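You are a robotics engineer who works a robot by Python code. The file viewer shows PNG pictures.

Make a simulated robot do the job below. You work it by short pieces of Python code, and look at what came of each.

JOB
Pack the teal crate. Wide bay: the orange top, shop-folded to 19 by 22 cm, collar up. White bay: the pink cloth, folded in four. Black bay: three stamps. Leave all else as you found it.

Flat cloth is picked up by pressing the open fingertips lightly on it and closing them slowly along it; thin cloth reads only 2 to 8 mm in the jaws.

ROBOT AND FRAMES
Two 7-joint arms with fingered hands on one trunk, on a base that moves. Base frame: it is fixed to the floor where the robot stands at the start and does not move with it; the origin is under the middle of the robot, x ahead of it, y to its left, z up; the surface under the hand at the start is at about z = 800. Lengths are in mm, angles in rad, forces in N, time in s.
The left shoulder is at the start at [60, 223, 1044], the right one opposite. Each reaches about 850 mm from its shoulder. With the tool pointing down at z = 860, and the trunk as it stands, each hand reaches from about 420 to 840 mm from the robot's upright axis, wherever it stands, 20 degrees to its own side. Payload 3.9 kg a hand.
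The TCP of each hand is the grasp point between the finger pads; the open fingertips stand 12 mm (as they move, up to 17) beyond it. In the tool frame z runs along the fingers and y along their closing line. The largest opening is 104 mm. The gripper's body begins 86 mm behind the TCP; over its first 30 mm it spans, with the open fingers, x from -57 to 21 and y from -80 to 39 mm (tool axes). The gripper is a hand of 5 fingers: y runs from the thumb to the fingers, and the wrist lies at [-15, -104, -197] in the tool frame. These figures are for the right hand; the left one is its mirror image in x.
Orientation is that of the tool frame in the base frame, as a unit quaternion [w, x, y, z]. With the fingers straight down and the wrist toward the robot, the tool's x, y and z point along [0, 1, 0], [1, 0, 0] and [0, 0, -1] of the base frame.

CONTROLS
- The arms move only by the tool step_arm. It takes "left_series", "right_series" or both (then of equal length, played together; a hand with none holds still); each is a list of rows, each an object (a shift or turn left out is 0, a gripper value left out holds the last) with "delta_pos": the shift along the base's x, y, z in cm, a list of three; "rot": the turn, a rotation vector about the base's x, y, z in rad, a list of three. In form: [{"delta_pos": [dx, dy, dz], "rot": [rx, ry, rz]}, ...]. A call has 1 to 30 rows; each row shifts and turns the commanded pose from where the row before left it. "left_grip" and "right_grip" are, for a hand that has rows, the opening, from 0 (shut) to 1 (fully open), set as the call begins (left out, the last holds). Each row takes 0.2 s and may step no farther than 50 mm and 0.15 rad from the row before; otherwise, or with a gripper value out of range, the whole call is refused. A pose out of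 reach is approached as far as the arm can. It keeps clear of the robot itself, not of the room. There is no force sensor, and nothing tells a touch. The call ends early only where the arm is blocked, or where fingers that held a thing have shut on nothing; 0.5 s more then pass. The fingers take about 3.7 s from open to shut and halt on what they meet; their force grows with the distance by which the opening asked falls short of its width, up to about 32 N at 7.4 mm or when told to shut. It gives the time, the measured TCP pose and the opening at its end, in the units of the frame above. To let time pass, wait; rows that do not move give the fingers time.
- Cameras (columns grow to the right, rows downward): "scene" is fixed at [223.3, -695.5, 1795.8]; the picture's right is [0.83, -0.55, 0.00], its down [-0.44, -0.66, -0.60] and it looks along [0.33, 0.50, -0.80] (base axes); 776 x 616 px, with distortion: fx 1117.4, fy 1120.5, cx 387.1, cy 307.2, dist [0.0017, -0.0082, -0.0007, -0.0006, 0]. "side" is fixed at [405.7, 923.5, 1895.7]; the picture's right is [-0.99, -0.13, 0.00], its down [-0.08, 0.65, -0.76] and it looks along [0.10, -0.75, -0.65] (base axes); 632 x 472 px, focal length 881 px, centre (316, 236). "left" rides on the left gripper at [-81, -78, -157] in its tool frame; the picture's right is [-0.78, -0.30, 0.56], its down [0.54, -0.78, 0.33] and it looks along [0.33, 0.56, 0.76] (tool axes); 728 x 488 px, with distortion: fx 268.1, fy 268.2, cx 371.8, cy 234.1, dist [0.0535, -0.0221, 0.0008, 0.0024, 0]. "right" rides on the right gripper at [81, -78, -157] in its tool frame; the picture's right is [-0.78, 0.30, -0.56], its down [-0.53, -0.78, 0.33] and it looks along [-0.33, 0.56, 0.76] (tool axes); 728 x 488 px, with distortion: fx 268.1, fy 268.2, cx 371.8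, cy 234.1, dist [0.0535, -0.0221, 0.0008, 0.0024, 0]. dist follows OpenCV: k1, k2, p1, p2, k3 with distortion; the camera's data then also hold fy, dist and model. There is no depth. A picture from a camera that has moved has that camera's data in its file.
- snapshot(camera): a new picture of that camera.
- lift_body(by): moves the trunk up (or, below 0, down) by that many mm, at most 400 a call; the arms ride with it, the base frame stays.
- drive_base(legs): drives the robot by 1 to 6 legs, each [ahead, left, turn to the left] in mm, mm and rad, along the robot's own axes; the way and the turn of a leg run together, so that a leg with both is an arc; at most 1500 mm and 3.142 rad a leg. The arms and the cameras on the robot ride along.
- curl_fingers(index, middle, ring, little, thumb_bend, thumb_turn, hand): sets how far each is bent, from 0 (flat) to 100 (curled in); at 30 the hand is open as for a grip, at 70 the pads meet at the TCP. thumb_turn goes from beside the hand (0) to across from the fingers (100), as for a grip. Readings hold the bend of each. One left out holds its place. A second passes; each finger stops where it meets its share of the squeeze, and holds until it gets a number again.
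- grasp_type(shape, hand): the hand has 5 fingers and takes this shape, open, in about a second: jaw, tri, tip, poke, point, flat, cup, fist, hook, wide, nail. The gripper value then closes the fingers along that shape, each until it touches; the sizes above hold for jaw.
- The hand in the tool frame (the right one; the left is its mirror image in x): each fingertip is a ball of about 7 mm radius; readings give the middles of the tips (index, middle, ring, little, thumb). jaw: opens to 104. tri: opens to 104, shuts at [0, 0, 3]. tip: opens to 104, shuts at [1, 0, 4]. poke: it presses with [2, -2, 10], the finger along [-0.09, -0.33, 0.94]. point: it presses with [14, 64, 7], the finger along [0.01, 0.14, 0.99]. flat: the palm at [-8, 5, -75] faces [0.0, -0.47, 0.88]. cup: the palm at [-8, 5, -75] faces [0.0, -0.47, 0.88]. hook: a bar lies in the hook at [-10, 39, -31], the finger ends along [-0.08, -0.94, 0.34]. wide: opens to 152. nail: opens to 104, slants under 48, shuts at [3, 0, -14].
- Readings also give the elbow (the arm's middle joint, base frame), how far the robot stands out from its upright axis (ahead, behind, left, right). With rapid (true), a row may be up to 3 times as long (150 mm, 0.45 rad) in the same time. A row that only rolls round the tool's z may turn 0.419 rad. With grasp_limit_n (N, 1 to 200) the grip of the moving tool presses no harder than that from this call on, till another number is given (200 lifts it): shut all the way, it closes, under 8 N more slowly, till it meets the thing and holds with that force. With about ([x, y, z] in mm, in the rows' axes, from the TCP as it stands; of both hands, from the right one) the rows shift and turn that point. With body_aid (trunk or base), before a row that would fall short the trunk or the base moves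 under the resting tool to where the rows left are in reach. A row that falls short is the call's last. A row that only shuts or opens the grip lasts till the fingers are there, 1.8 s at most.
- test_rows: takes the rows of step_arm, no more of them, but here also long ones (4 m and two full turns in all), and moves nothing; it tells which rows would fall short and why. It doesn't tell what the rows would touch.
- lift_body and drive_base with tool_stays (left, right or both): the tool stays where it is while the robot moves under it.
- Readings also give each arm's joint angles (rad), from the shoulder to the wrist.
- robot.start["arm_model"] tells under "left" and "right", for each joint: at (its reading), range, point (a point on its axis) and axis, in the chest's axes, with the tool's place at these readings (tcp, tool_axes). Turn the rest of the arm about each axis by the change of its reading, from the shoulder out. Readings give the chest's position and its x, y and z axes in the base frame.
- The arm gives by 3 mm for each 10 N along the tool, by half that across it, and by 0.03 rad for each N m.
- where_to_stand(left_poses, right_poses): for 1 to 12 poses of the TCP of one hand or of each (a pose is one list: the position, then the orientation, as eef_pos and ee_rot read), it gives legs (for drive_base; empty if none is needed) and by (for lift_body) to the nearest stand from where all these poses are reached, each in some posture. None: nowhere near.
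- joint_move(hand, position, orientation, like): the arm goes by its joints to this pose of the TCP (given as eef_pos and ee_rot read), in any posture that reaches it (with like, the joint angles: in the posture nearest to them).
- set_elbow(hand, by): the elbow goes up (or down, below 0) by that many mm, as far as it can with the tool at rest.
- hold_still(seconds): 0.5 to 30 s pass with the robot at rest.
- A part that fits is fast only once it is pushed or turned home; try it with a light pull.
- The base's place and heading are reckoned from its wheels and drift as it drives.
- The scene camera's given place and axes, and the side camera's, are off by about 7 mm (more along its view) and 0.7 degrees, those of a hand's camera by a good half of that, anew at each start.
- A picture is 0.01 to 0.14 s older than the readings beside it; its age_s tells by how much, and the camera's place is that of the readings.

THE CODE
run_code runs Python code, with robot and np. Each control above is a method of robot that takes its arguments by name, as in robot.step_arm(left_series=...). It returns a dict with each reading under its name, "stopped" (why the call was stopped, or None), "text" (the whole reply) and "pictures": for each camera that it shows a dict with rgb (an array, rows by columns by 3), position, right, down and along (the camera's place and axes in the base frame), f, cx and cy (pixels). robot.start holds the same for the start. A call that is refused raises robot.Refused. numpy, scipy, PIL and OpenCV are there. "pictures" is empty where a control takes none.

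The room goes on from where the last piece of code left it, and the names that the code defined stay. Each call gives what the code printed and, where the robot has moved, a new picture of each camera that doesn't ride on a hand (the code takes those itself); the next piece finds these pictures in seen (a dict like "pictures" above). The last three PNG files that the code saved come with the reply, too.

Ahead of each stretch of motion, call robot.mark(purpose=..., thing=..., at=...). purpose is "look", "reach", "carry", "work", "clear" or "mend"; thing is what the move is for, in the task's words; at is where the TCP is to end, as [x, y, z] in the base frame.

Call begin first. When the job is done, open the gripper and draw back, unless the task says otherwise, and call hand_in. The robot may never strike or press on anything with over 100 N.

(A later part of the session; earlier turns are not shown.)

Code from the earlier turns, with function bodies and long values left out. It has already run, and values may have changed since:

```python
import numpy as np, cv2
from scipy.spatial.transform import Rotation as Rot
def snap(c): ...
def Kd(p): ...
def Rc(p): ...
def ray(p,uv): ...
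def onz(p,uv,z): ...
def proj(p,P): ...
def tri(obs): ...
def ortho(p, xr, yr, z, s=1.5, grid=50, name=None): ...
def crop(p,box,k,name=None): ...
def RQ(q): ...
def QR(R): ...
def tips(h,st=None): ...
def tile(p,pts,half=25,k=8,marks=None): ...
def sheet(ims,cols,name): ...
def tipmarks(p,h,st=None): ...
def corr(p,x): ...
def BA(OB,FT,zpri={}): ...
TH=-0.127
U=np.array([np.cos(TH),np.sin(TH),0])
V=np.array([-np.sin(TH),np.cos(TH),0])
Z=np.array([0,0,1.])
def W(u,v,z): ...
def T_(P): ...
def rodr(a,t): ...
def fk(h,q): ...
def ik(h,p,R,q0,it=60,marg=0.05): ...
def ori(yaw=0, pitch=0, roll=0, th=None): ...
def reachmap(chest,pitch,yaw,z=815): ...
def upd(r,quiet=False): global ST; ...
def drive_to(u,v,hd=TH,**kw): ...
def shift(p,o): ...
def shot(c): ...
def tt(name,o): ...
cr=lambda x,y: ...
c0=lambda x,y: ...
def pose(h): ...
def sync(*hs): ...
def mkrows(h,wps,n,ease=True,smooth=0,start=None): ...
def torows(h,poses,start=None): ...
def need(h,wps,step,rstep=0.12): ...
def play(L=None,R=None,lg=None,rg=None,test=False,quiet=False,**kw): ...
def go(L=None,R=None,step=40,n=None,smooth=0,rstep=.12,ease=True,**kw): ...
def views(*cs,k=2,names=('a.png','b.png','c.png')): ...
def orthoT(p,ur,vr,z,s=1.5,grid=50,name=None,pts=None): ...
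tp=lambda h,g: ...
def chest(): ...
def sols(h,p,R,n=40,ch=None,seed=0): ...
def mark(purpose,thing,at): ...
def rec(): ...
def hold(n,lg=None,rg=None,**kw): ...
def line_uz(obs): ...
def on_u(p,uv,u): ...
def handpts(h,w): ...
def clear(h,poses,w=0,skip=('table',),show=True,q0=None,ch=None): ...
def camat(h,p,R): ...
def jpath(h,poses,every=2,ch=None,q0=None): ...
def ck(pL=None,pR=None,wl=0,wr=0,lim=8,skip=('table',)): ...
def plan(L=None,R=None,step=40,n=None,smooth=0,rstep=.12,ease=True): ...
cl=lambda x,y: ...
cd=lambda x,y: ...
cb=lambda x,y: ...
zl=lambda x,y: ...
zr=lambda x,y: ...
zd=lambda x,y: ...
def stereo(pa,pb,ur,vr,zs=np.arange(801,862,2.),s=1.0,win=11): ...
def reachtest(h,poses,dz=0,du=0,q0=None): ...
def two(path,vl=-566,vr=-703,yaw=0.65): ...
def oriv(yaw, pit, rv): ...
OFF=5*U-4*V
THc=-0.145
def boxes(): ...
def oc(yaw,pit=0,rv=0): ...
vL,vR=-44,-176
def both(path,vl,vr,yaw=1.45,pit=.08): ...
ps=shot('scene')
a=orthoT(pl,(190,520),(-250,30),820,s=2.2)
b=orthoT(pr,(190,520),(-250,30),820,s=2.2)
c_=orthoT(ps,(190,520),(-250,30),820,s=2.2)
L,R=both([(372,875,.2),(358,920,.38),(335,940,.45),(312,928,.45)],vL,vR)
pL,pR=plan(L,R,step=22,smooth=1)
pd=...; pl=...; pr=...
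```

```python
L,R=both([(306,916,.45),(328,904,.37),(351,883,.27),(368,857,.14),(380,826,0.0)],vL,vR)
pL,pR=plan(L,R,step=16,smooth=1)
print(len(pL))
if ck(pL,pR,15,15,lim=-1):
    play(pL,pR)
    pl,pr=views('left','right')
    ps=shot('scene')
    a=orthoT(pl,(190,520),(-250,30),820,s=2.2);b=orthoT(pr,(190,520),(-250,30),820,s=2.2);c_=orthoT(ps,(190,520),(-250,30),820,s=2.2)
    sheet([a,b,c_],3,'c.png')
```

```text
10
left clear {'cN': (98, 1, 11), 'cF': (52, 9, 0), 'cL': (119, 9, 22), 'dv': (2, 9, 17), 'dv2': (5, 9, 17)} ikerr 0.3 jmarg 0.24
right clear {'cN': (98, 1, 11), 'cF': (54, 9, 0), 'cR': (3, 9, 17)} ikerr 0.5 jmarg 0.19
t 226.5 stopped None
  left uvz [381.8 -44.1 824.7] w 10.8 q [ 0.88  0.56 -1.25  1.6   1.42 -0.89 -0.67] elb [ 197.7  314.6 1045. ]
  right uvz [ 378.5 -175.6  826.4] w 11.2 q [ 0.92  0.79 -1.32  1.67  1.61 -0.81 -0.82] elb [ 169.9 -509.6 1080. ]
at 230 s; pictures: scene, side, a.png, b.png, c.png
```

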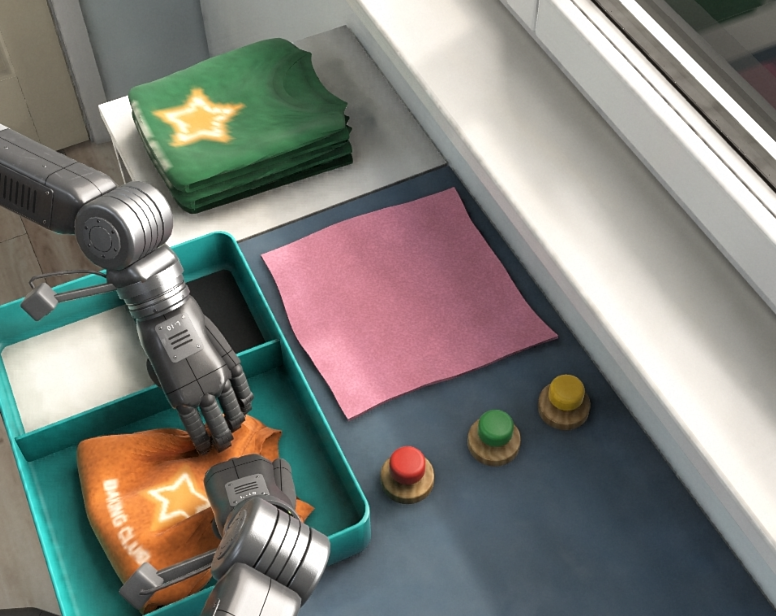

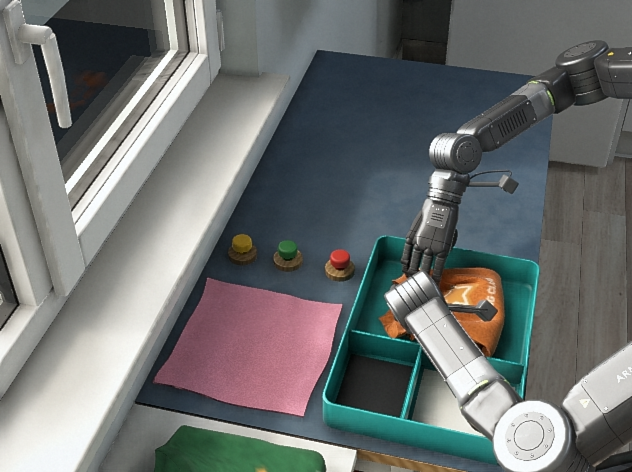

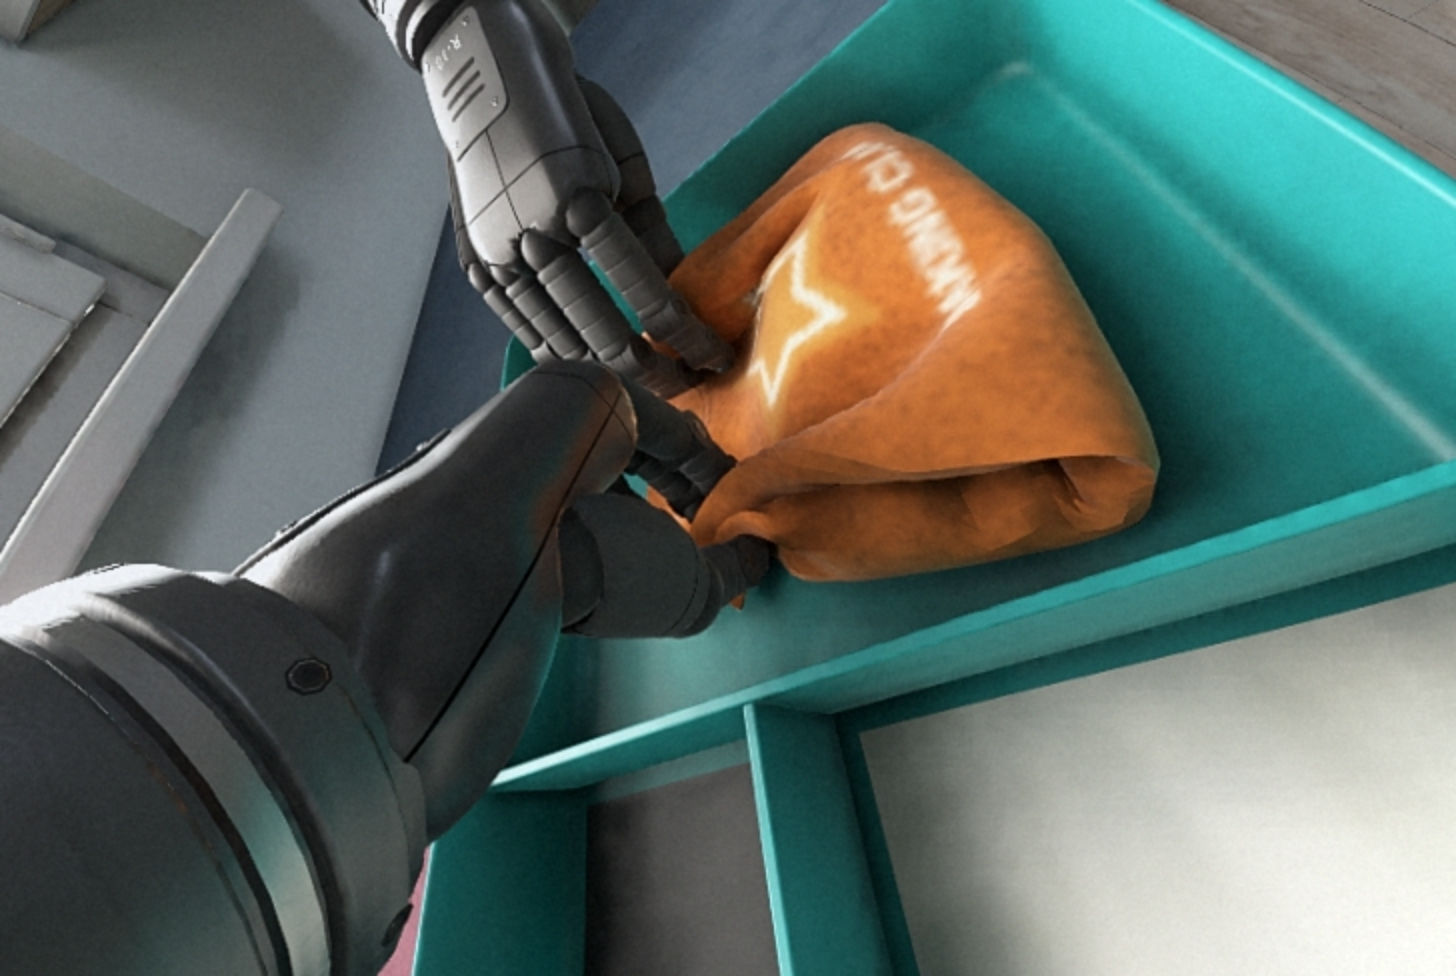

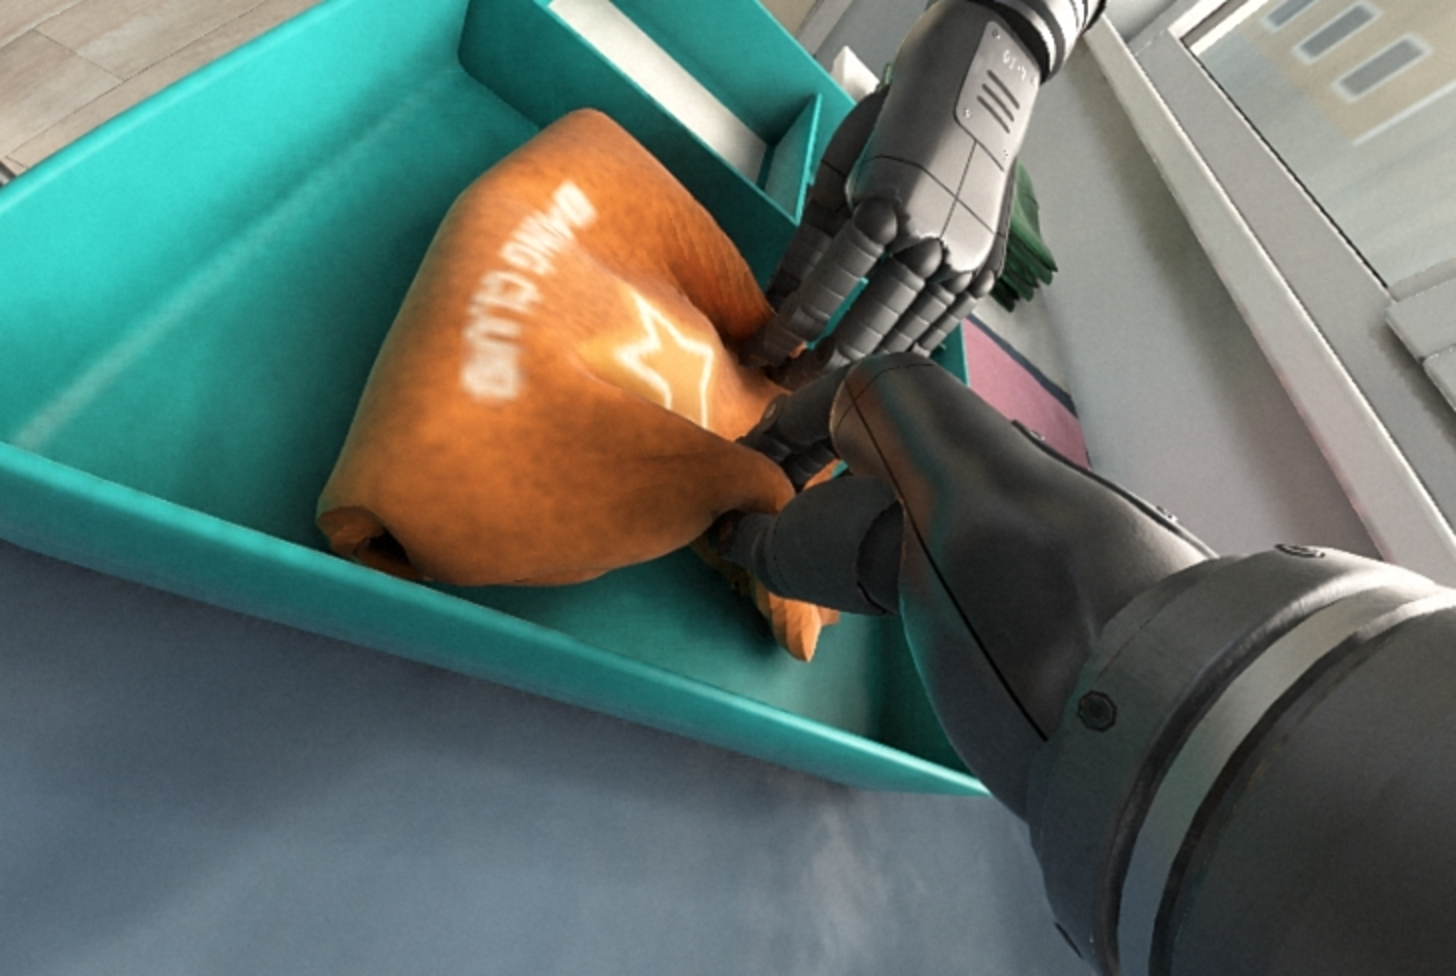

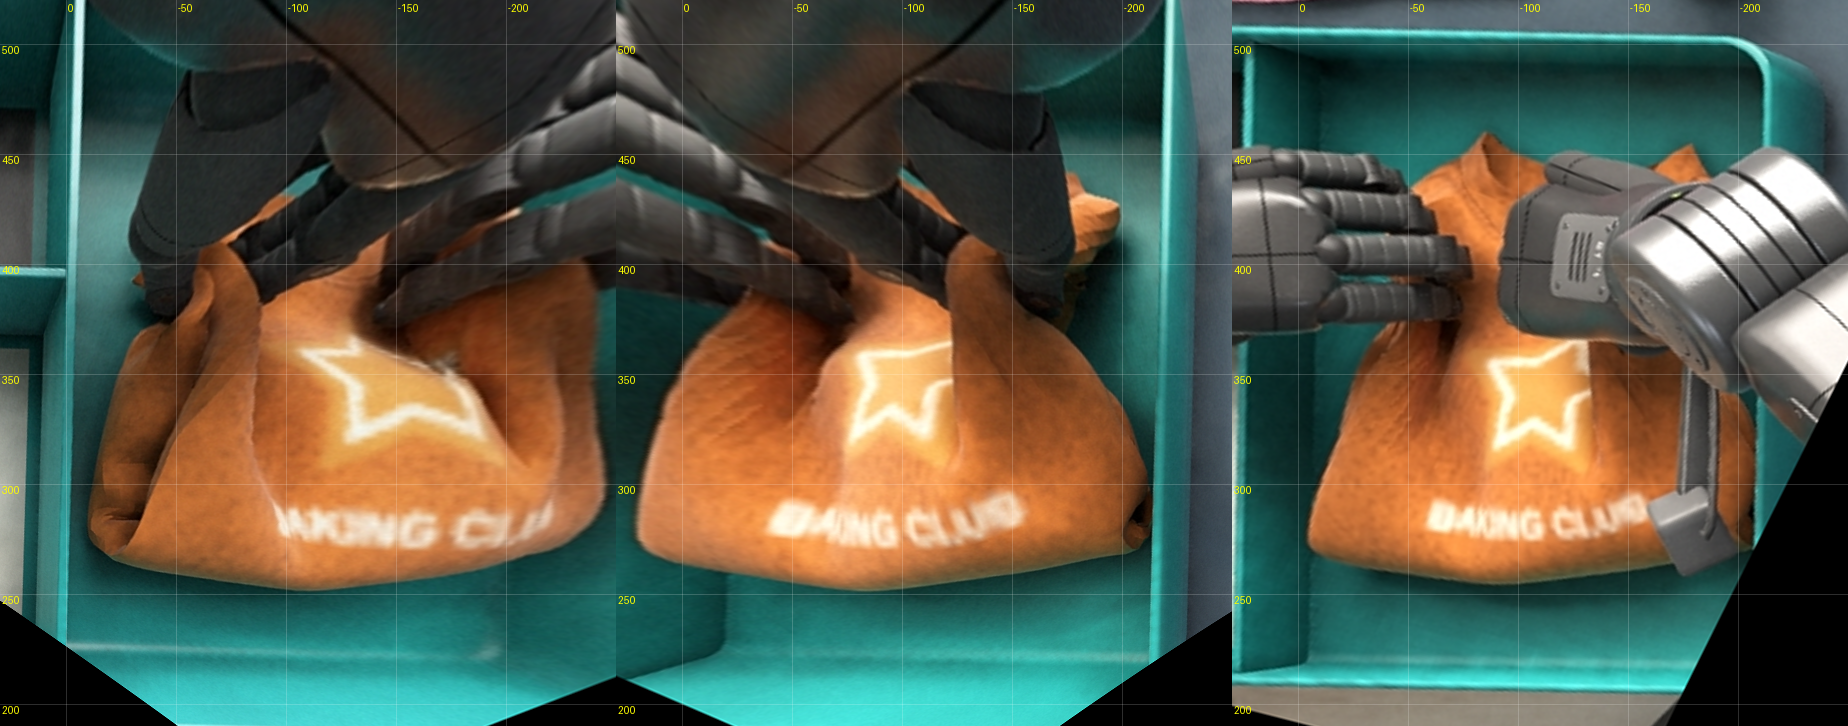

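```python
mark('clear','orange top',W(385,-190,905))
L,R=both([(380,833,0.0)],vL-2,vR+2)
pL,pR=plan(L,R,n=6,ease=False)
ck(pL,pR,31,31)
play(pL,pR,lg=0.3,rg=0.3);rec()
pl,pr=views('left','right')
```

```text
left clear {'cN': (112, 0, 21), 'cF': (52, 1, 0), 'dv': (-2, 0, 17), 'dv2': (0, 0, 17)} ikerr 0.0 jmarg 0.9
right clear {'cN': (111, 0, 21), 'cF': (53, 0, 0), 'cR': (-2, 0, 17)} ikerr 0.0 jmarg 0.84
t 233.3 stopped None
  left uvz [381.8 -46.1 831.3] w 30.4 q [ 0.89  0.56 -1.24  1.62  1.41 -0.9  -0.65] elb [ 199.7  314.8 1047. ]
  right uvz [ 378.8 -174.   832.8] w 32.2 q [ 0.94  0.79 -1.32  1.68  1.6  -0.82 -0.8 ] elb [ 170.9 -509.5 1082. ]
left 30.4 [58.0, 58.0, 58.0, 58.0, 58.0, 100.0] [[-7.0, 21.7, 4.7], [11.1, 23.2, 4.4], [26.9, 22.7, -0.2], [42.2, 25.0, -12.2], [0.1, -23.6, 2.8]]
right 32.2 [58.0, 58.0, 58.0, 58.0, 57.0, 100.0] [[5.9, 21.5, 4.0], [-11.4, 24.0, 3.0], [-27.9, 23.2, 0.5], [-42.8, 24.4, -11.8], [0.4, -23.3, 2.9]]
at 234 s; pictures: scene, side, a.png, b.png
```

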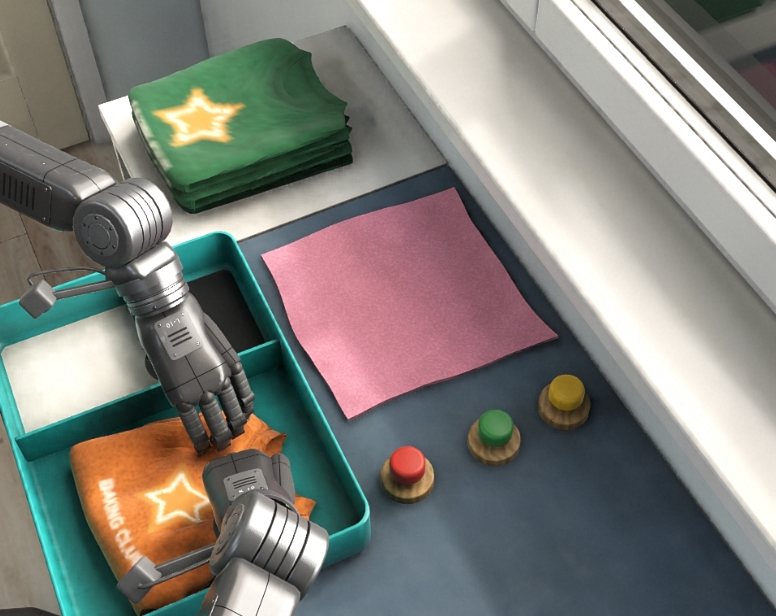

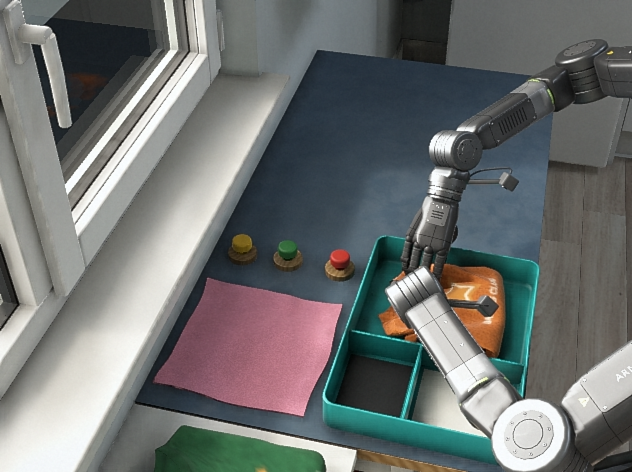

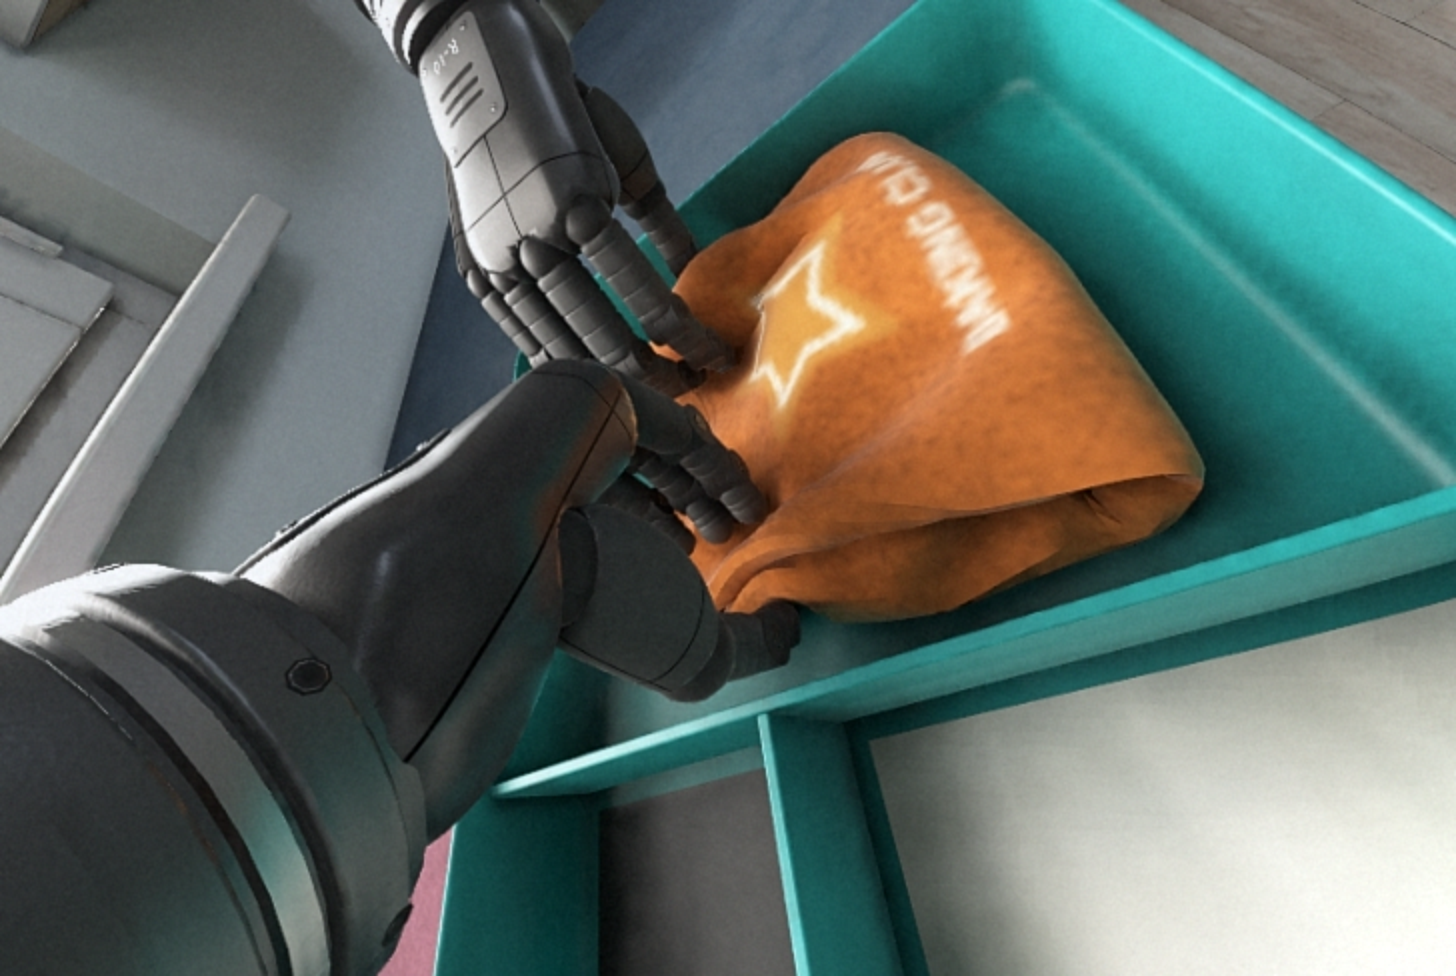

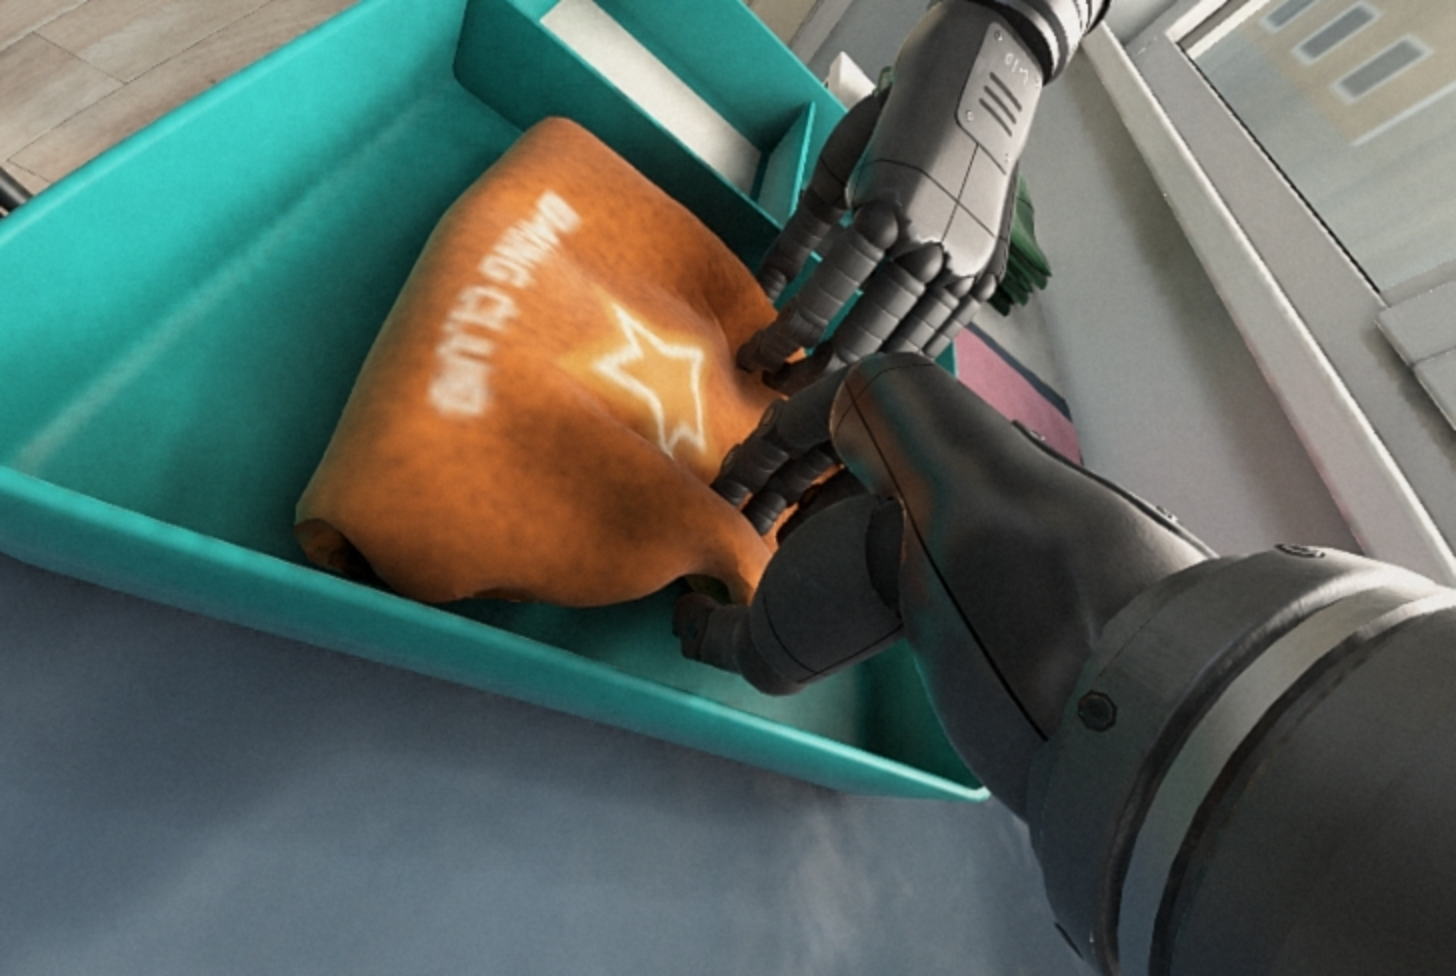

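```python
pL,pR=plan([(W(381,-42,850),oc(-1.45,.08)),(W(385,-24,876),oc(-1.4,.04)),(W(430,-15,895),oc(-1.15,0))],
           [(W(379,-178,851),oc(1.45,.08)),(W(383,-196,877),oc(1.4,.04)),(W(428,-207,895),oc(1.15,0))],step=20,smooth=1)
ck(pL,pR,40,40)
play(pL,pR,lg=0.42,rg=0.42)
pl,pr=views('left','right')
ps=shot('scene')
a=orthoT(pl,(200,520),(-250,30),820,s=2.2);b=orthoT(pr,(200,520),(-250,30),820,s=2.2);c_=orthoT(ps,(200,520),(-250,30),820,s=2.2)
sheet([a,b,c_],3,'c.png')
```

```text
left clear {'cF': (41, 6, 14), 'dv': (5, 1, 16), 'dv2': (8, 1, 16)} ikerr 0.4 jmarg 0.81
right clear {'cF': (42, 6, 14), 'cR': (7, 1, 16)} ikerr 0.5 jmarg 0.76
t 235.5 stopped None
  left uvz [430.7 -14.3 894.5] w 41.3 q [ 1.01  0.61 -1.19  1.68  1.25 -1.01 -0.23] elb [ 214.3  326.8 1080. ]
  right uvz [ 428.5 -206.9  895. ] w 43.4 q [ 1.07  0.83 -1.28  1.72  1.45 -0.9  -0.38] elb [ 180.4 -520.3 1116. ]
at 235 s; pictures: scene, side, a.png, b.png, c.png
```

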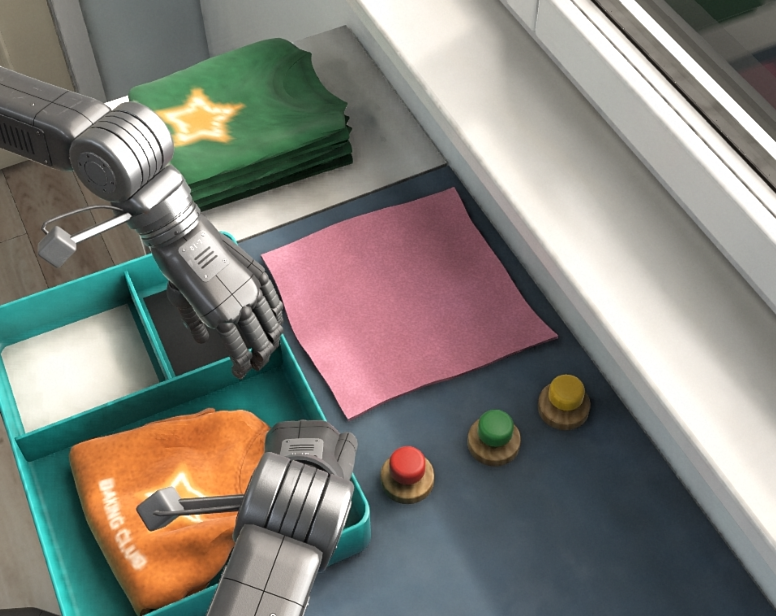

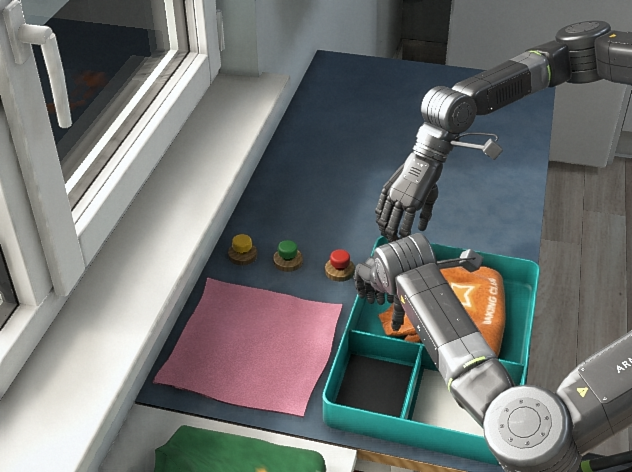

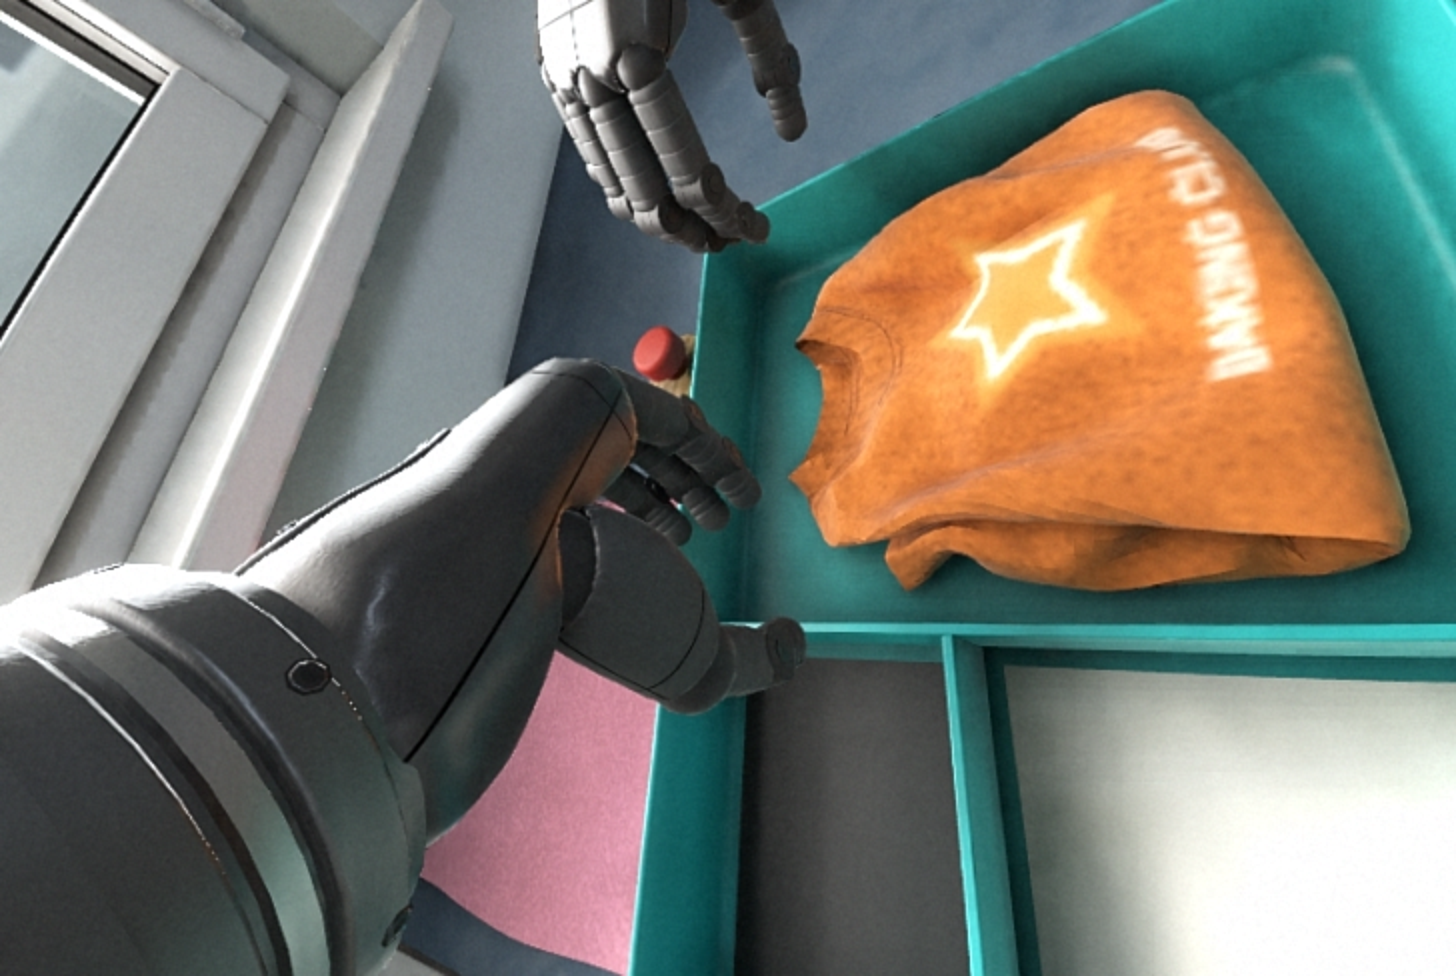

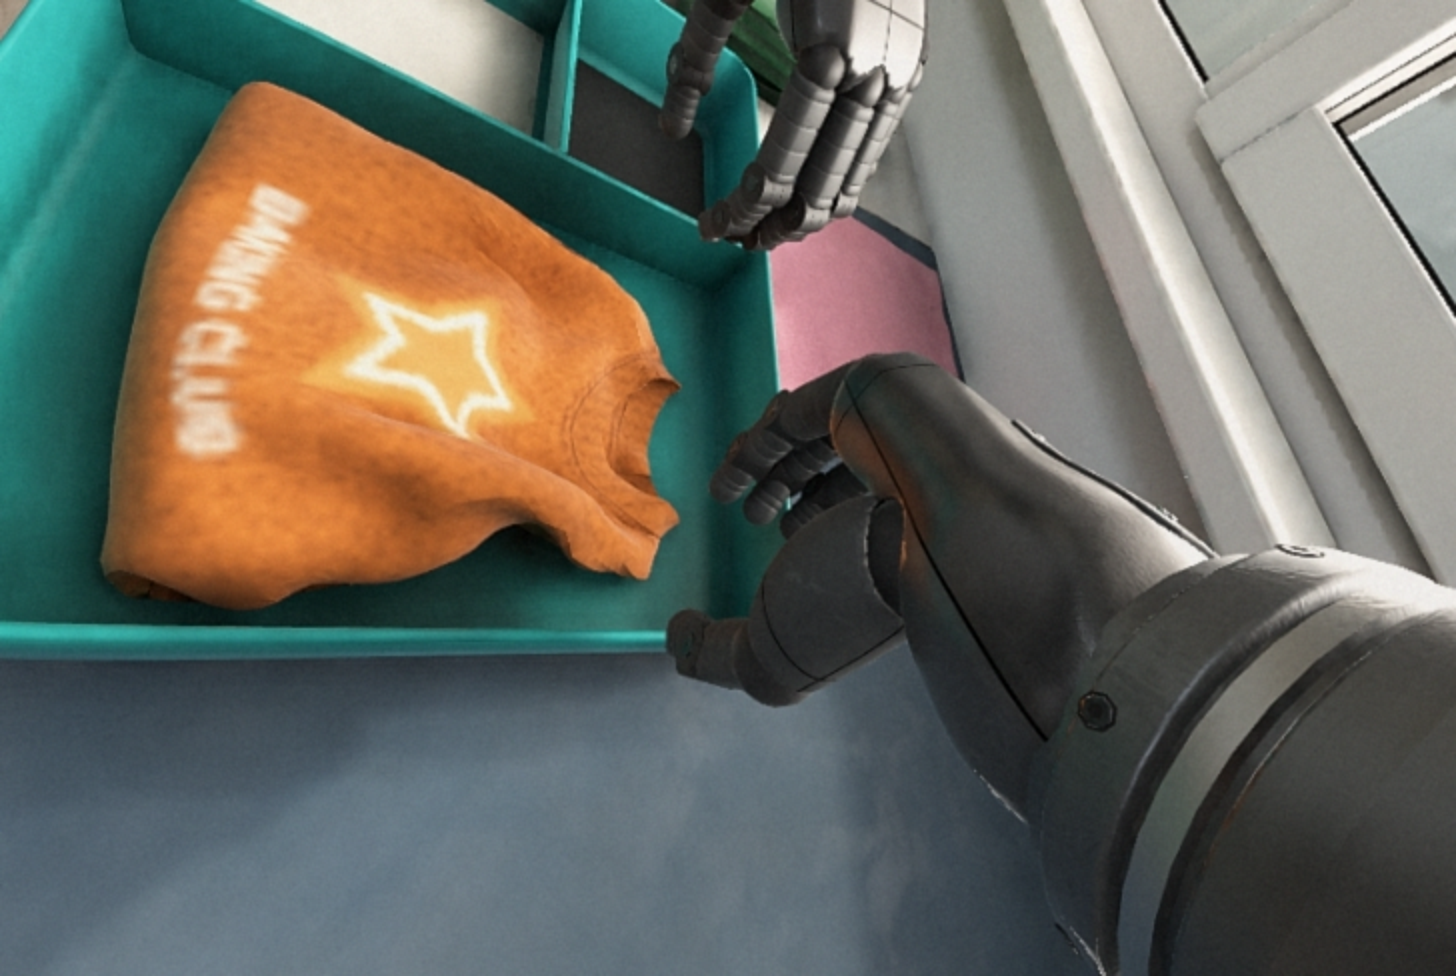

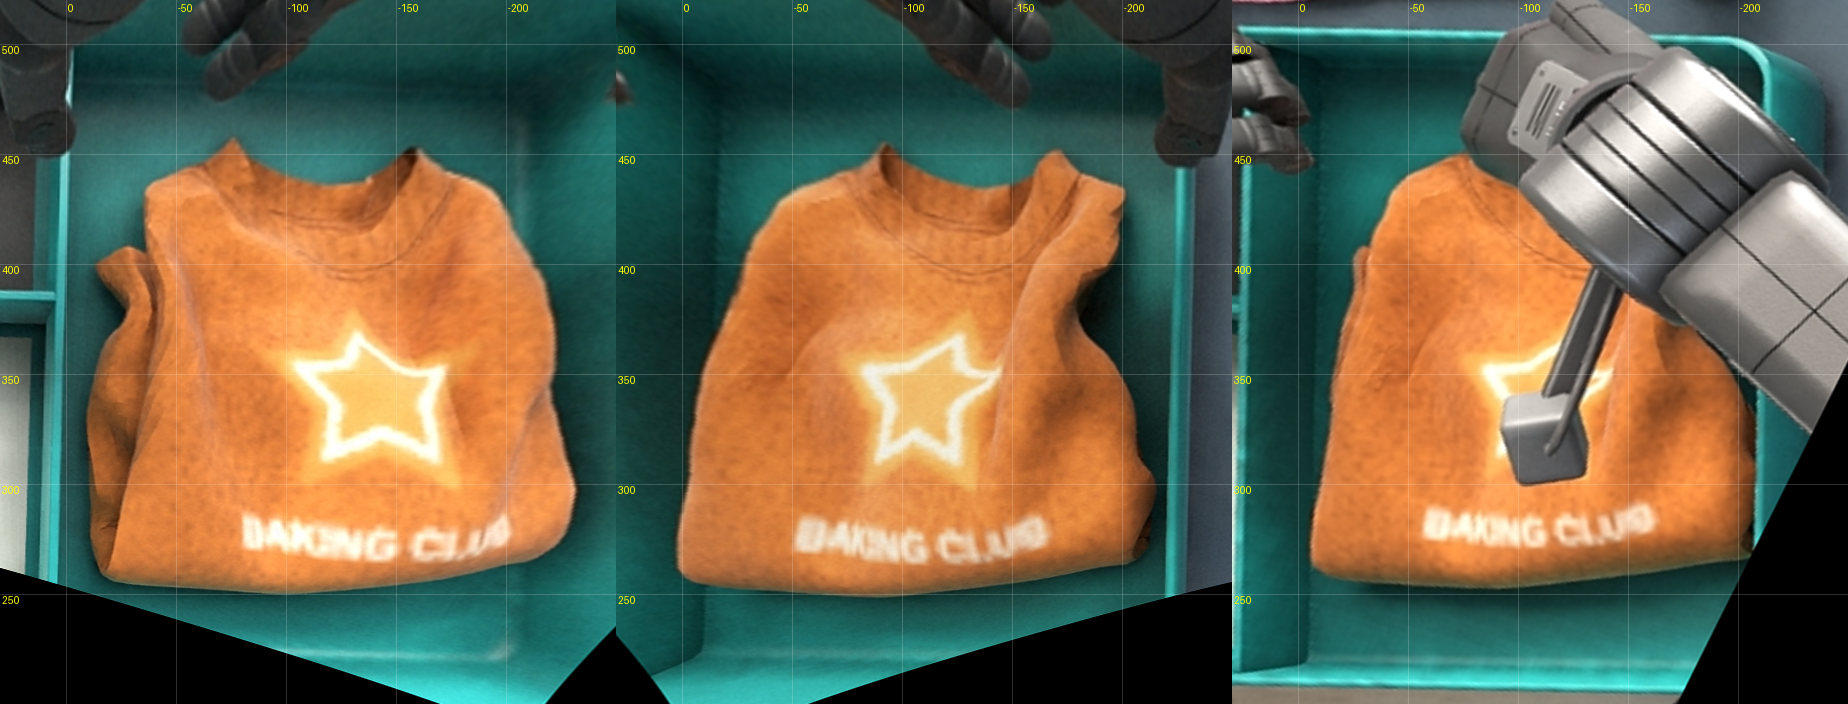

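```python
H=lambda x,y:(x/2,y/2)
for nm,a_,b_ in [('tipL',(790,478),(680,387)),('tipR',(795,346),(678,520)),('starTop',(952,335),(512,408)),('starL',(992,376),(484,313)),('starBL',(1102,318),(367,295)),('starBR',(1083,222),(347,373)),('B',(1240,375),(283,195)),('shL',(832,545),(645,318))]:
    tt(nm,[(pl,H(*a_)),(pr,H(*b_))])
print(T_(onz(pr,H(648,578),808)),T_(onz(pr,H(648,578),818)),T_(onz(pl,H(832,545),808)),T_(onz(pl,H(832,545),818)))
```

```text
tipL uvz [464.4 -82.  803.5] [0.4, 0.4]
tipR uvz [ 459.2 -166.8  806.7] [0.4, 0.4]
starTop uvz [ 367.9 -129.   823.5] [0.6, 0.6]
starL uvz [351.7 -94.1 837.7] [0.2, 0.2]
starBL uvz [ 312.4 -104.   841.8] [0.5, 0.5]
starBR uvz [ 311.9 -142.3  850.4] [0.0, 0.0]
B uvz [282.3 -70.6 840.4] [0.5, 0.5]
shL uvz [440.8 -40.9 803.7] [0.4, 0.4]
[ 440.7 -198.6  808. ] [ 436.1 -200.7  818. ] [438.4 -39.6 808. ] [433.8 -36.9 818. ]
at 235 s; pictures: none, as the robot has not moved
```

```python
oL=oc(-1.42,-0.02,.27);oR=oc(1.42,-0.04,.27)
gL=(W(429,-48,815),oL);gR=(W(427,-187,815.5),oR)
pL,pR=plan([(W(429,-47,862),oL),gL],[(W(427,-186,862),oR),gR],step=20,smooth=1)
print(ck(pL,pR,29,27,lim=0),len(pL))
for h_,g,o in(('left',gL,oL),('right',gR,oR)):
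    P=[(g[0]+du*U+dz*Z,o) for du,dz in((0,0),(5,15),(15,24),(25,24),(25,18))]
    clear(h_,P,0);clear(h_,P[-1:],25)
```

```text
left clear {'cN': (91, 6, 21), 'cF': (15, 6, 3), 'cL': (119, 6, 22), 'dv': (2, 6, 17), 'dv2': (24, 6, 17)} ikerr 0.5 jmarg 0.82
right clear {'cN': (90, 6, 21), 'cF': (16, 6, 3), 'cR': (-8, 6, 17)} ikerr 0.5 jmarg 0.76
False 7
left clear {'cN': (91, 0, 21), 'cF': (-4, 4, 15), 'cL': (119, 0, 22), 'dv': (13, 0, 17), 'dv2': (29, 0, 18)} ikerr 0.4 jmarg 0.9
left clear {'cF': (-5, 0, 15), 'dv': (11, 0, 17), 'dv2': (51, 0, 17)} ikerr 0.0 jmarg 0.89
right clear {'cN': (90, 0, 21), 'cF': (-3, 4, 15), 'cR': (3, 0, 17)} ikerr 0.4 jmarg 0.83
right clear {'cF': (-4, 0, 15), 'cR': (0, 0, 17)} ikerr 0.0 jmarg 0.91
at 235 s; pictures: scene, side
```

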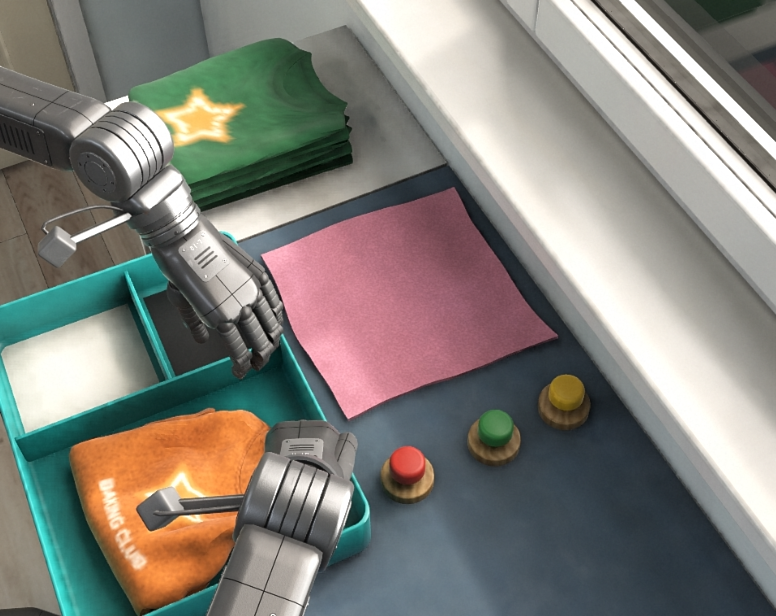

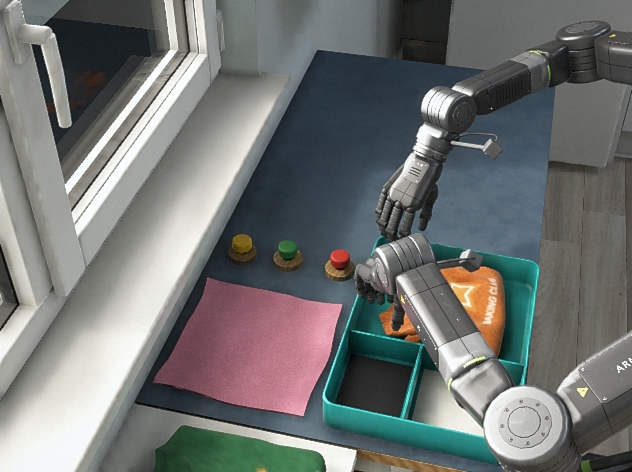

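```python
p0,Rr=pose('right')
def toolray(p,uv,h_):
    p0,Rr=pose(h_);a=onz(p,uv,800.);o=Rr.inv().apply(p['position']-p0);d=Rr.inv().apply(a-p0)-o
    return o,d/np.linalg.norm(d)
for uv in [(668,655),(680,678),(700,685),(740,690),(760,702),(785,708),(830,685),(900,635),(690,612),(745,620),(760,570),(800,520),(860,495)]:
    o,d=toolray(pr,H(*uv),'right');print(uv,np.round(o+d*(0-o[0])/d[0],1),np.round(o+d*(8-o[0])/d[0],1))
a=orthoT(pl,(330,520),(-250,30),855,s=3,grid=10);b=orthoT(pr,(330,520),(-250,30),855,s=3,grid=10);sheet([a,b],2,'a.png')
```

```text
(668, 655) [  0.  -35.2  12.3] [  8.  -40.   -6.3]
(680, 678) [  0.  -43.4  -2.5] [  8.  -47.2 -19.5]
(700, 685) [  0.  -45.9 -16.5] [  8.  -49.4 -31.9]
(740, 690) [  0.  -47.7 -37.8] [  8.  -51.1 -50.9]
(760, 702) [  0.  -50.6 -47.7] [  8.  -53.6 -59.8]
(785, 708) [  0.  -51.8 -57.6] [  8.  -54.8 -68.6]
(830, 685) [  0.  -47.3 -70.6] [  8.  -50.7 -80.2]
(900, 635) [  0.  -38.3 -87.4] [  8.  -42.7 -95.2]
(690, 612) [  0.  -20.6   7.6] [  8.  -26.9 -10.4]
(745, 620) [  0.  -28.2 -30. ] [  8.  -33.7 -43.9]
(760, 570) [ -0.  -12.4 -29.8] [  8.  -19.6 -43.8]
(800, 520) [  0.    1.2 -43.6] [  8.   -7.5 -56.1]
(860, 495) [  0.    1.5 -67.8] [  8.   -7.2 -77.6]
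at 235 s; pictures: a.png
```

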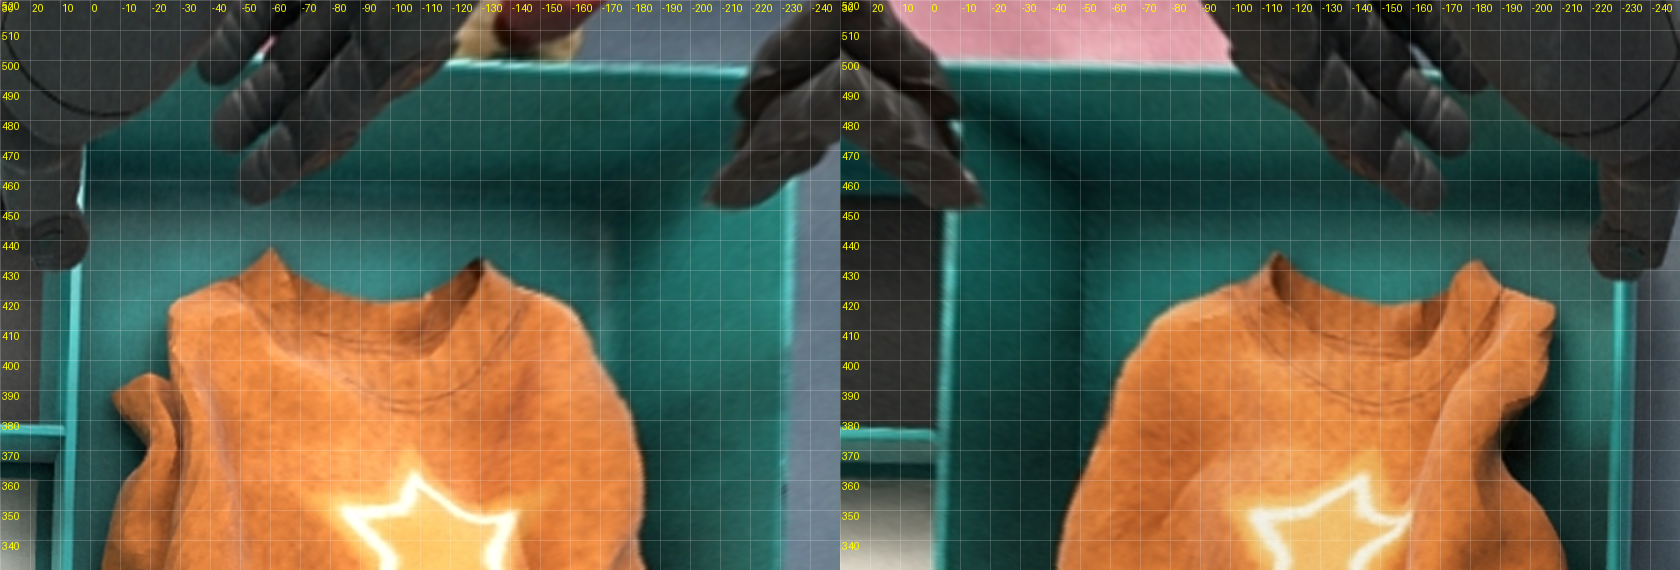

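```python
def handpts(h,w):
    yt=w/2+7;yk=36+w*0.36;P=[]
    for x in(-50,-17,16):
        P+=[(x,yk-8,-40,9),(x,31,-95,9),(x,-10,-140,14),(x,(yk+yt)/2-4,-20 if x>-40 else -35,8)]
    P+=[(6,yt,3,7),(-11,yt,4,7),(-28,yt,0,7),(-43,yt,-12,7),(0,-yt-3,-3,10),(0,-(yt*.72+16),-38,11),(0,-42,-70,16),(-15,-60,-130,32),(-15,-104,-197,58),(81,-78,-157,30)]
    P=np.array(P,float)
    if h=='left':P[:,0]*=-1
    return P
_b=boxes
def boxes():
    B=_b();B['cR'][1][1]=-227.5;B['cF'][0][0]=496;return B
mark('reach','orange top (shoulder corners)',W(427,-185,815.5))
oL=oc(-1.45,-0.02,.25);oR=oc(1.45,-0.04,.25)
gL=(W(429,-49,815.5),oL);gR=(W(427,-184.5,815.5),oR)
pL,pR=plan([(W(429,-48,862),oL),gL],[(W(427,-184,862),oR),gR],step=20,smooth=1)
if ck(pL,pR,27,27,lim=-1):
    play(pL,pR,lg=0.26,rg=0.26)
    pl,pr=views('left','right')
```

```text
left clear {'cN': (97, 6, 21), 'cF': (17, 6, 3), 'dv': (11, 6, 17), 'dv2': (29, 6, 18)} ikerr 0.4 jmarg 0.84
right clear {'cN': (95, 6, 21), 'cF': (18, 6, 3), 'cR': (3, 6, 17)} ikerr 0.4 jmarg 0.78
t 237.3 stopped None
  left uvz [429.2 -49.9 818.7] w 26.9 q [ 0.92  0.52 -1.32  1.58  1.14 -0.79 -0.6 ] elb [ 211.7  300.2 1049. ]
  right uvz [ 427.4 -183.5  818. ] w 26.9 q [ 0.97  0.75 -1.38  1.65  1.31 -0.71 -0.72] elb [ 181.9 -501.  1083. ]
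at 239 s; pictures: scene, side, a.png, b.png
```

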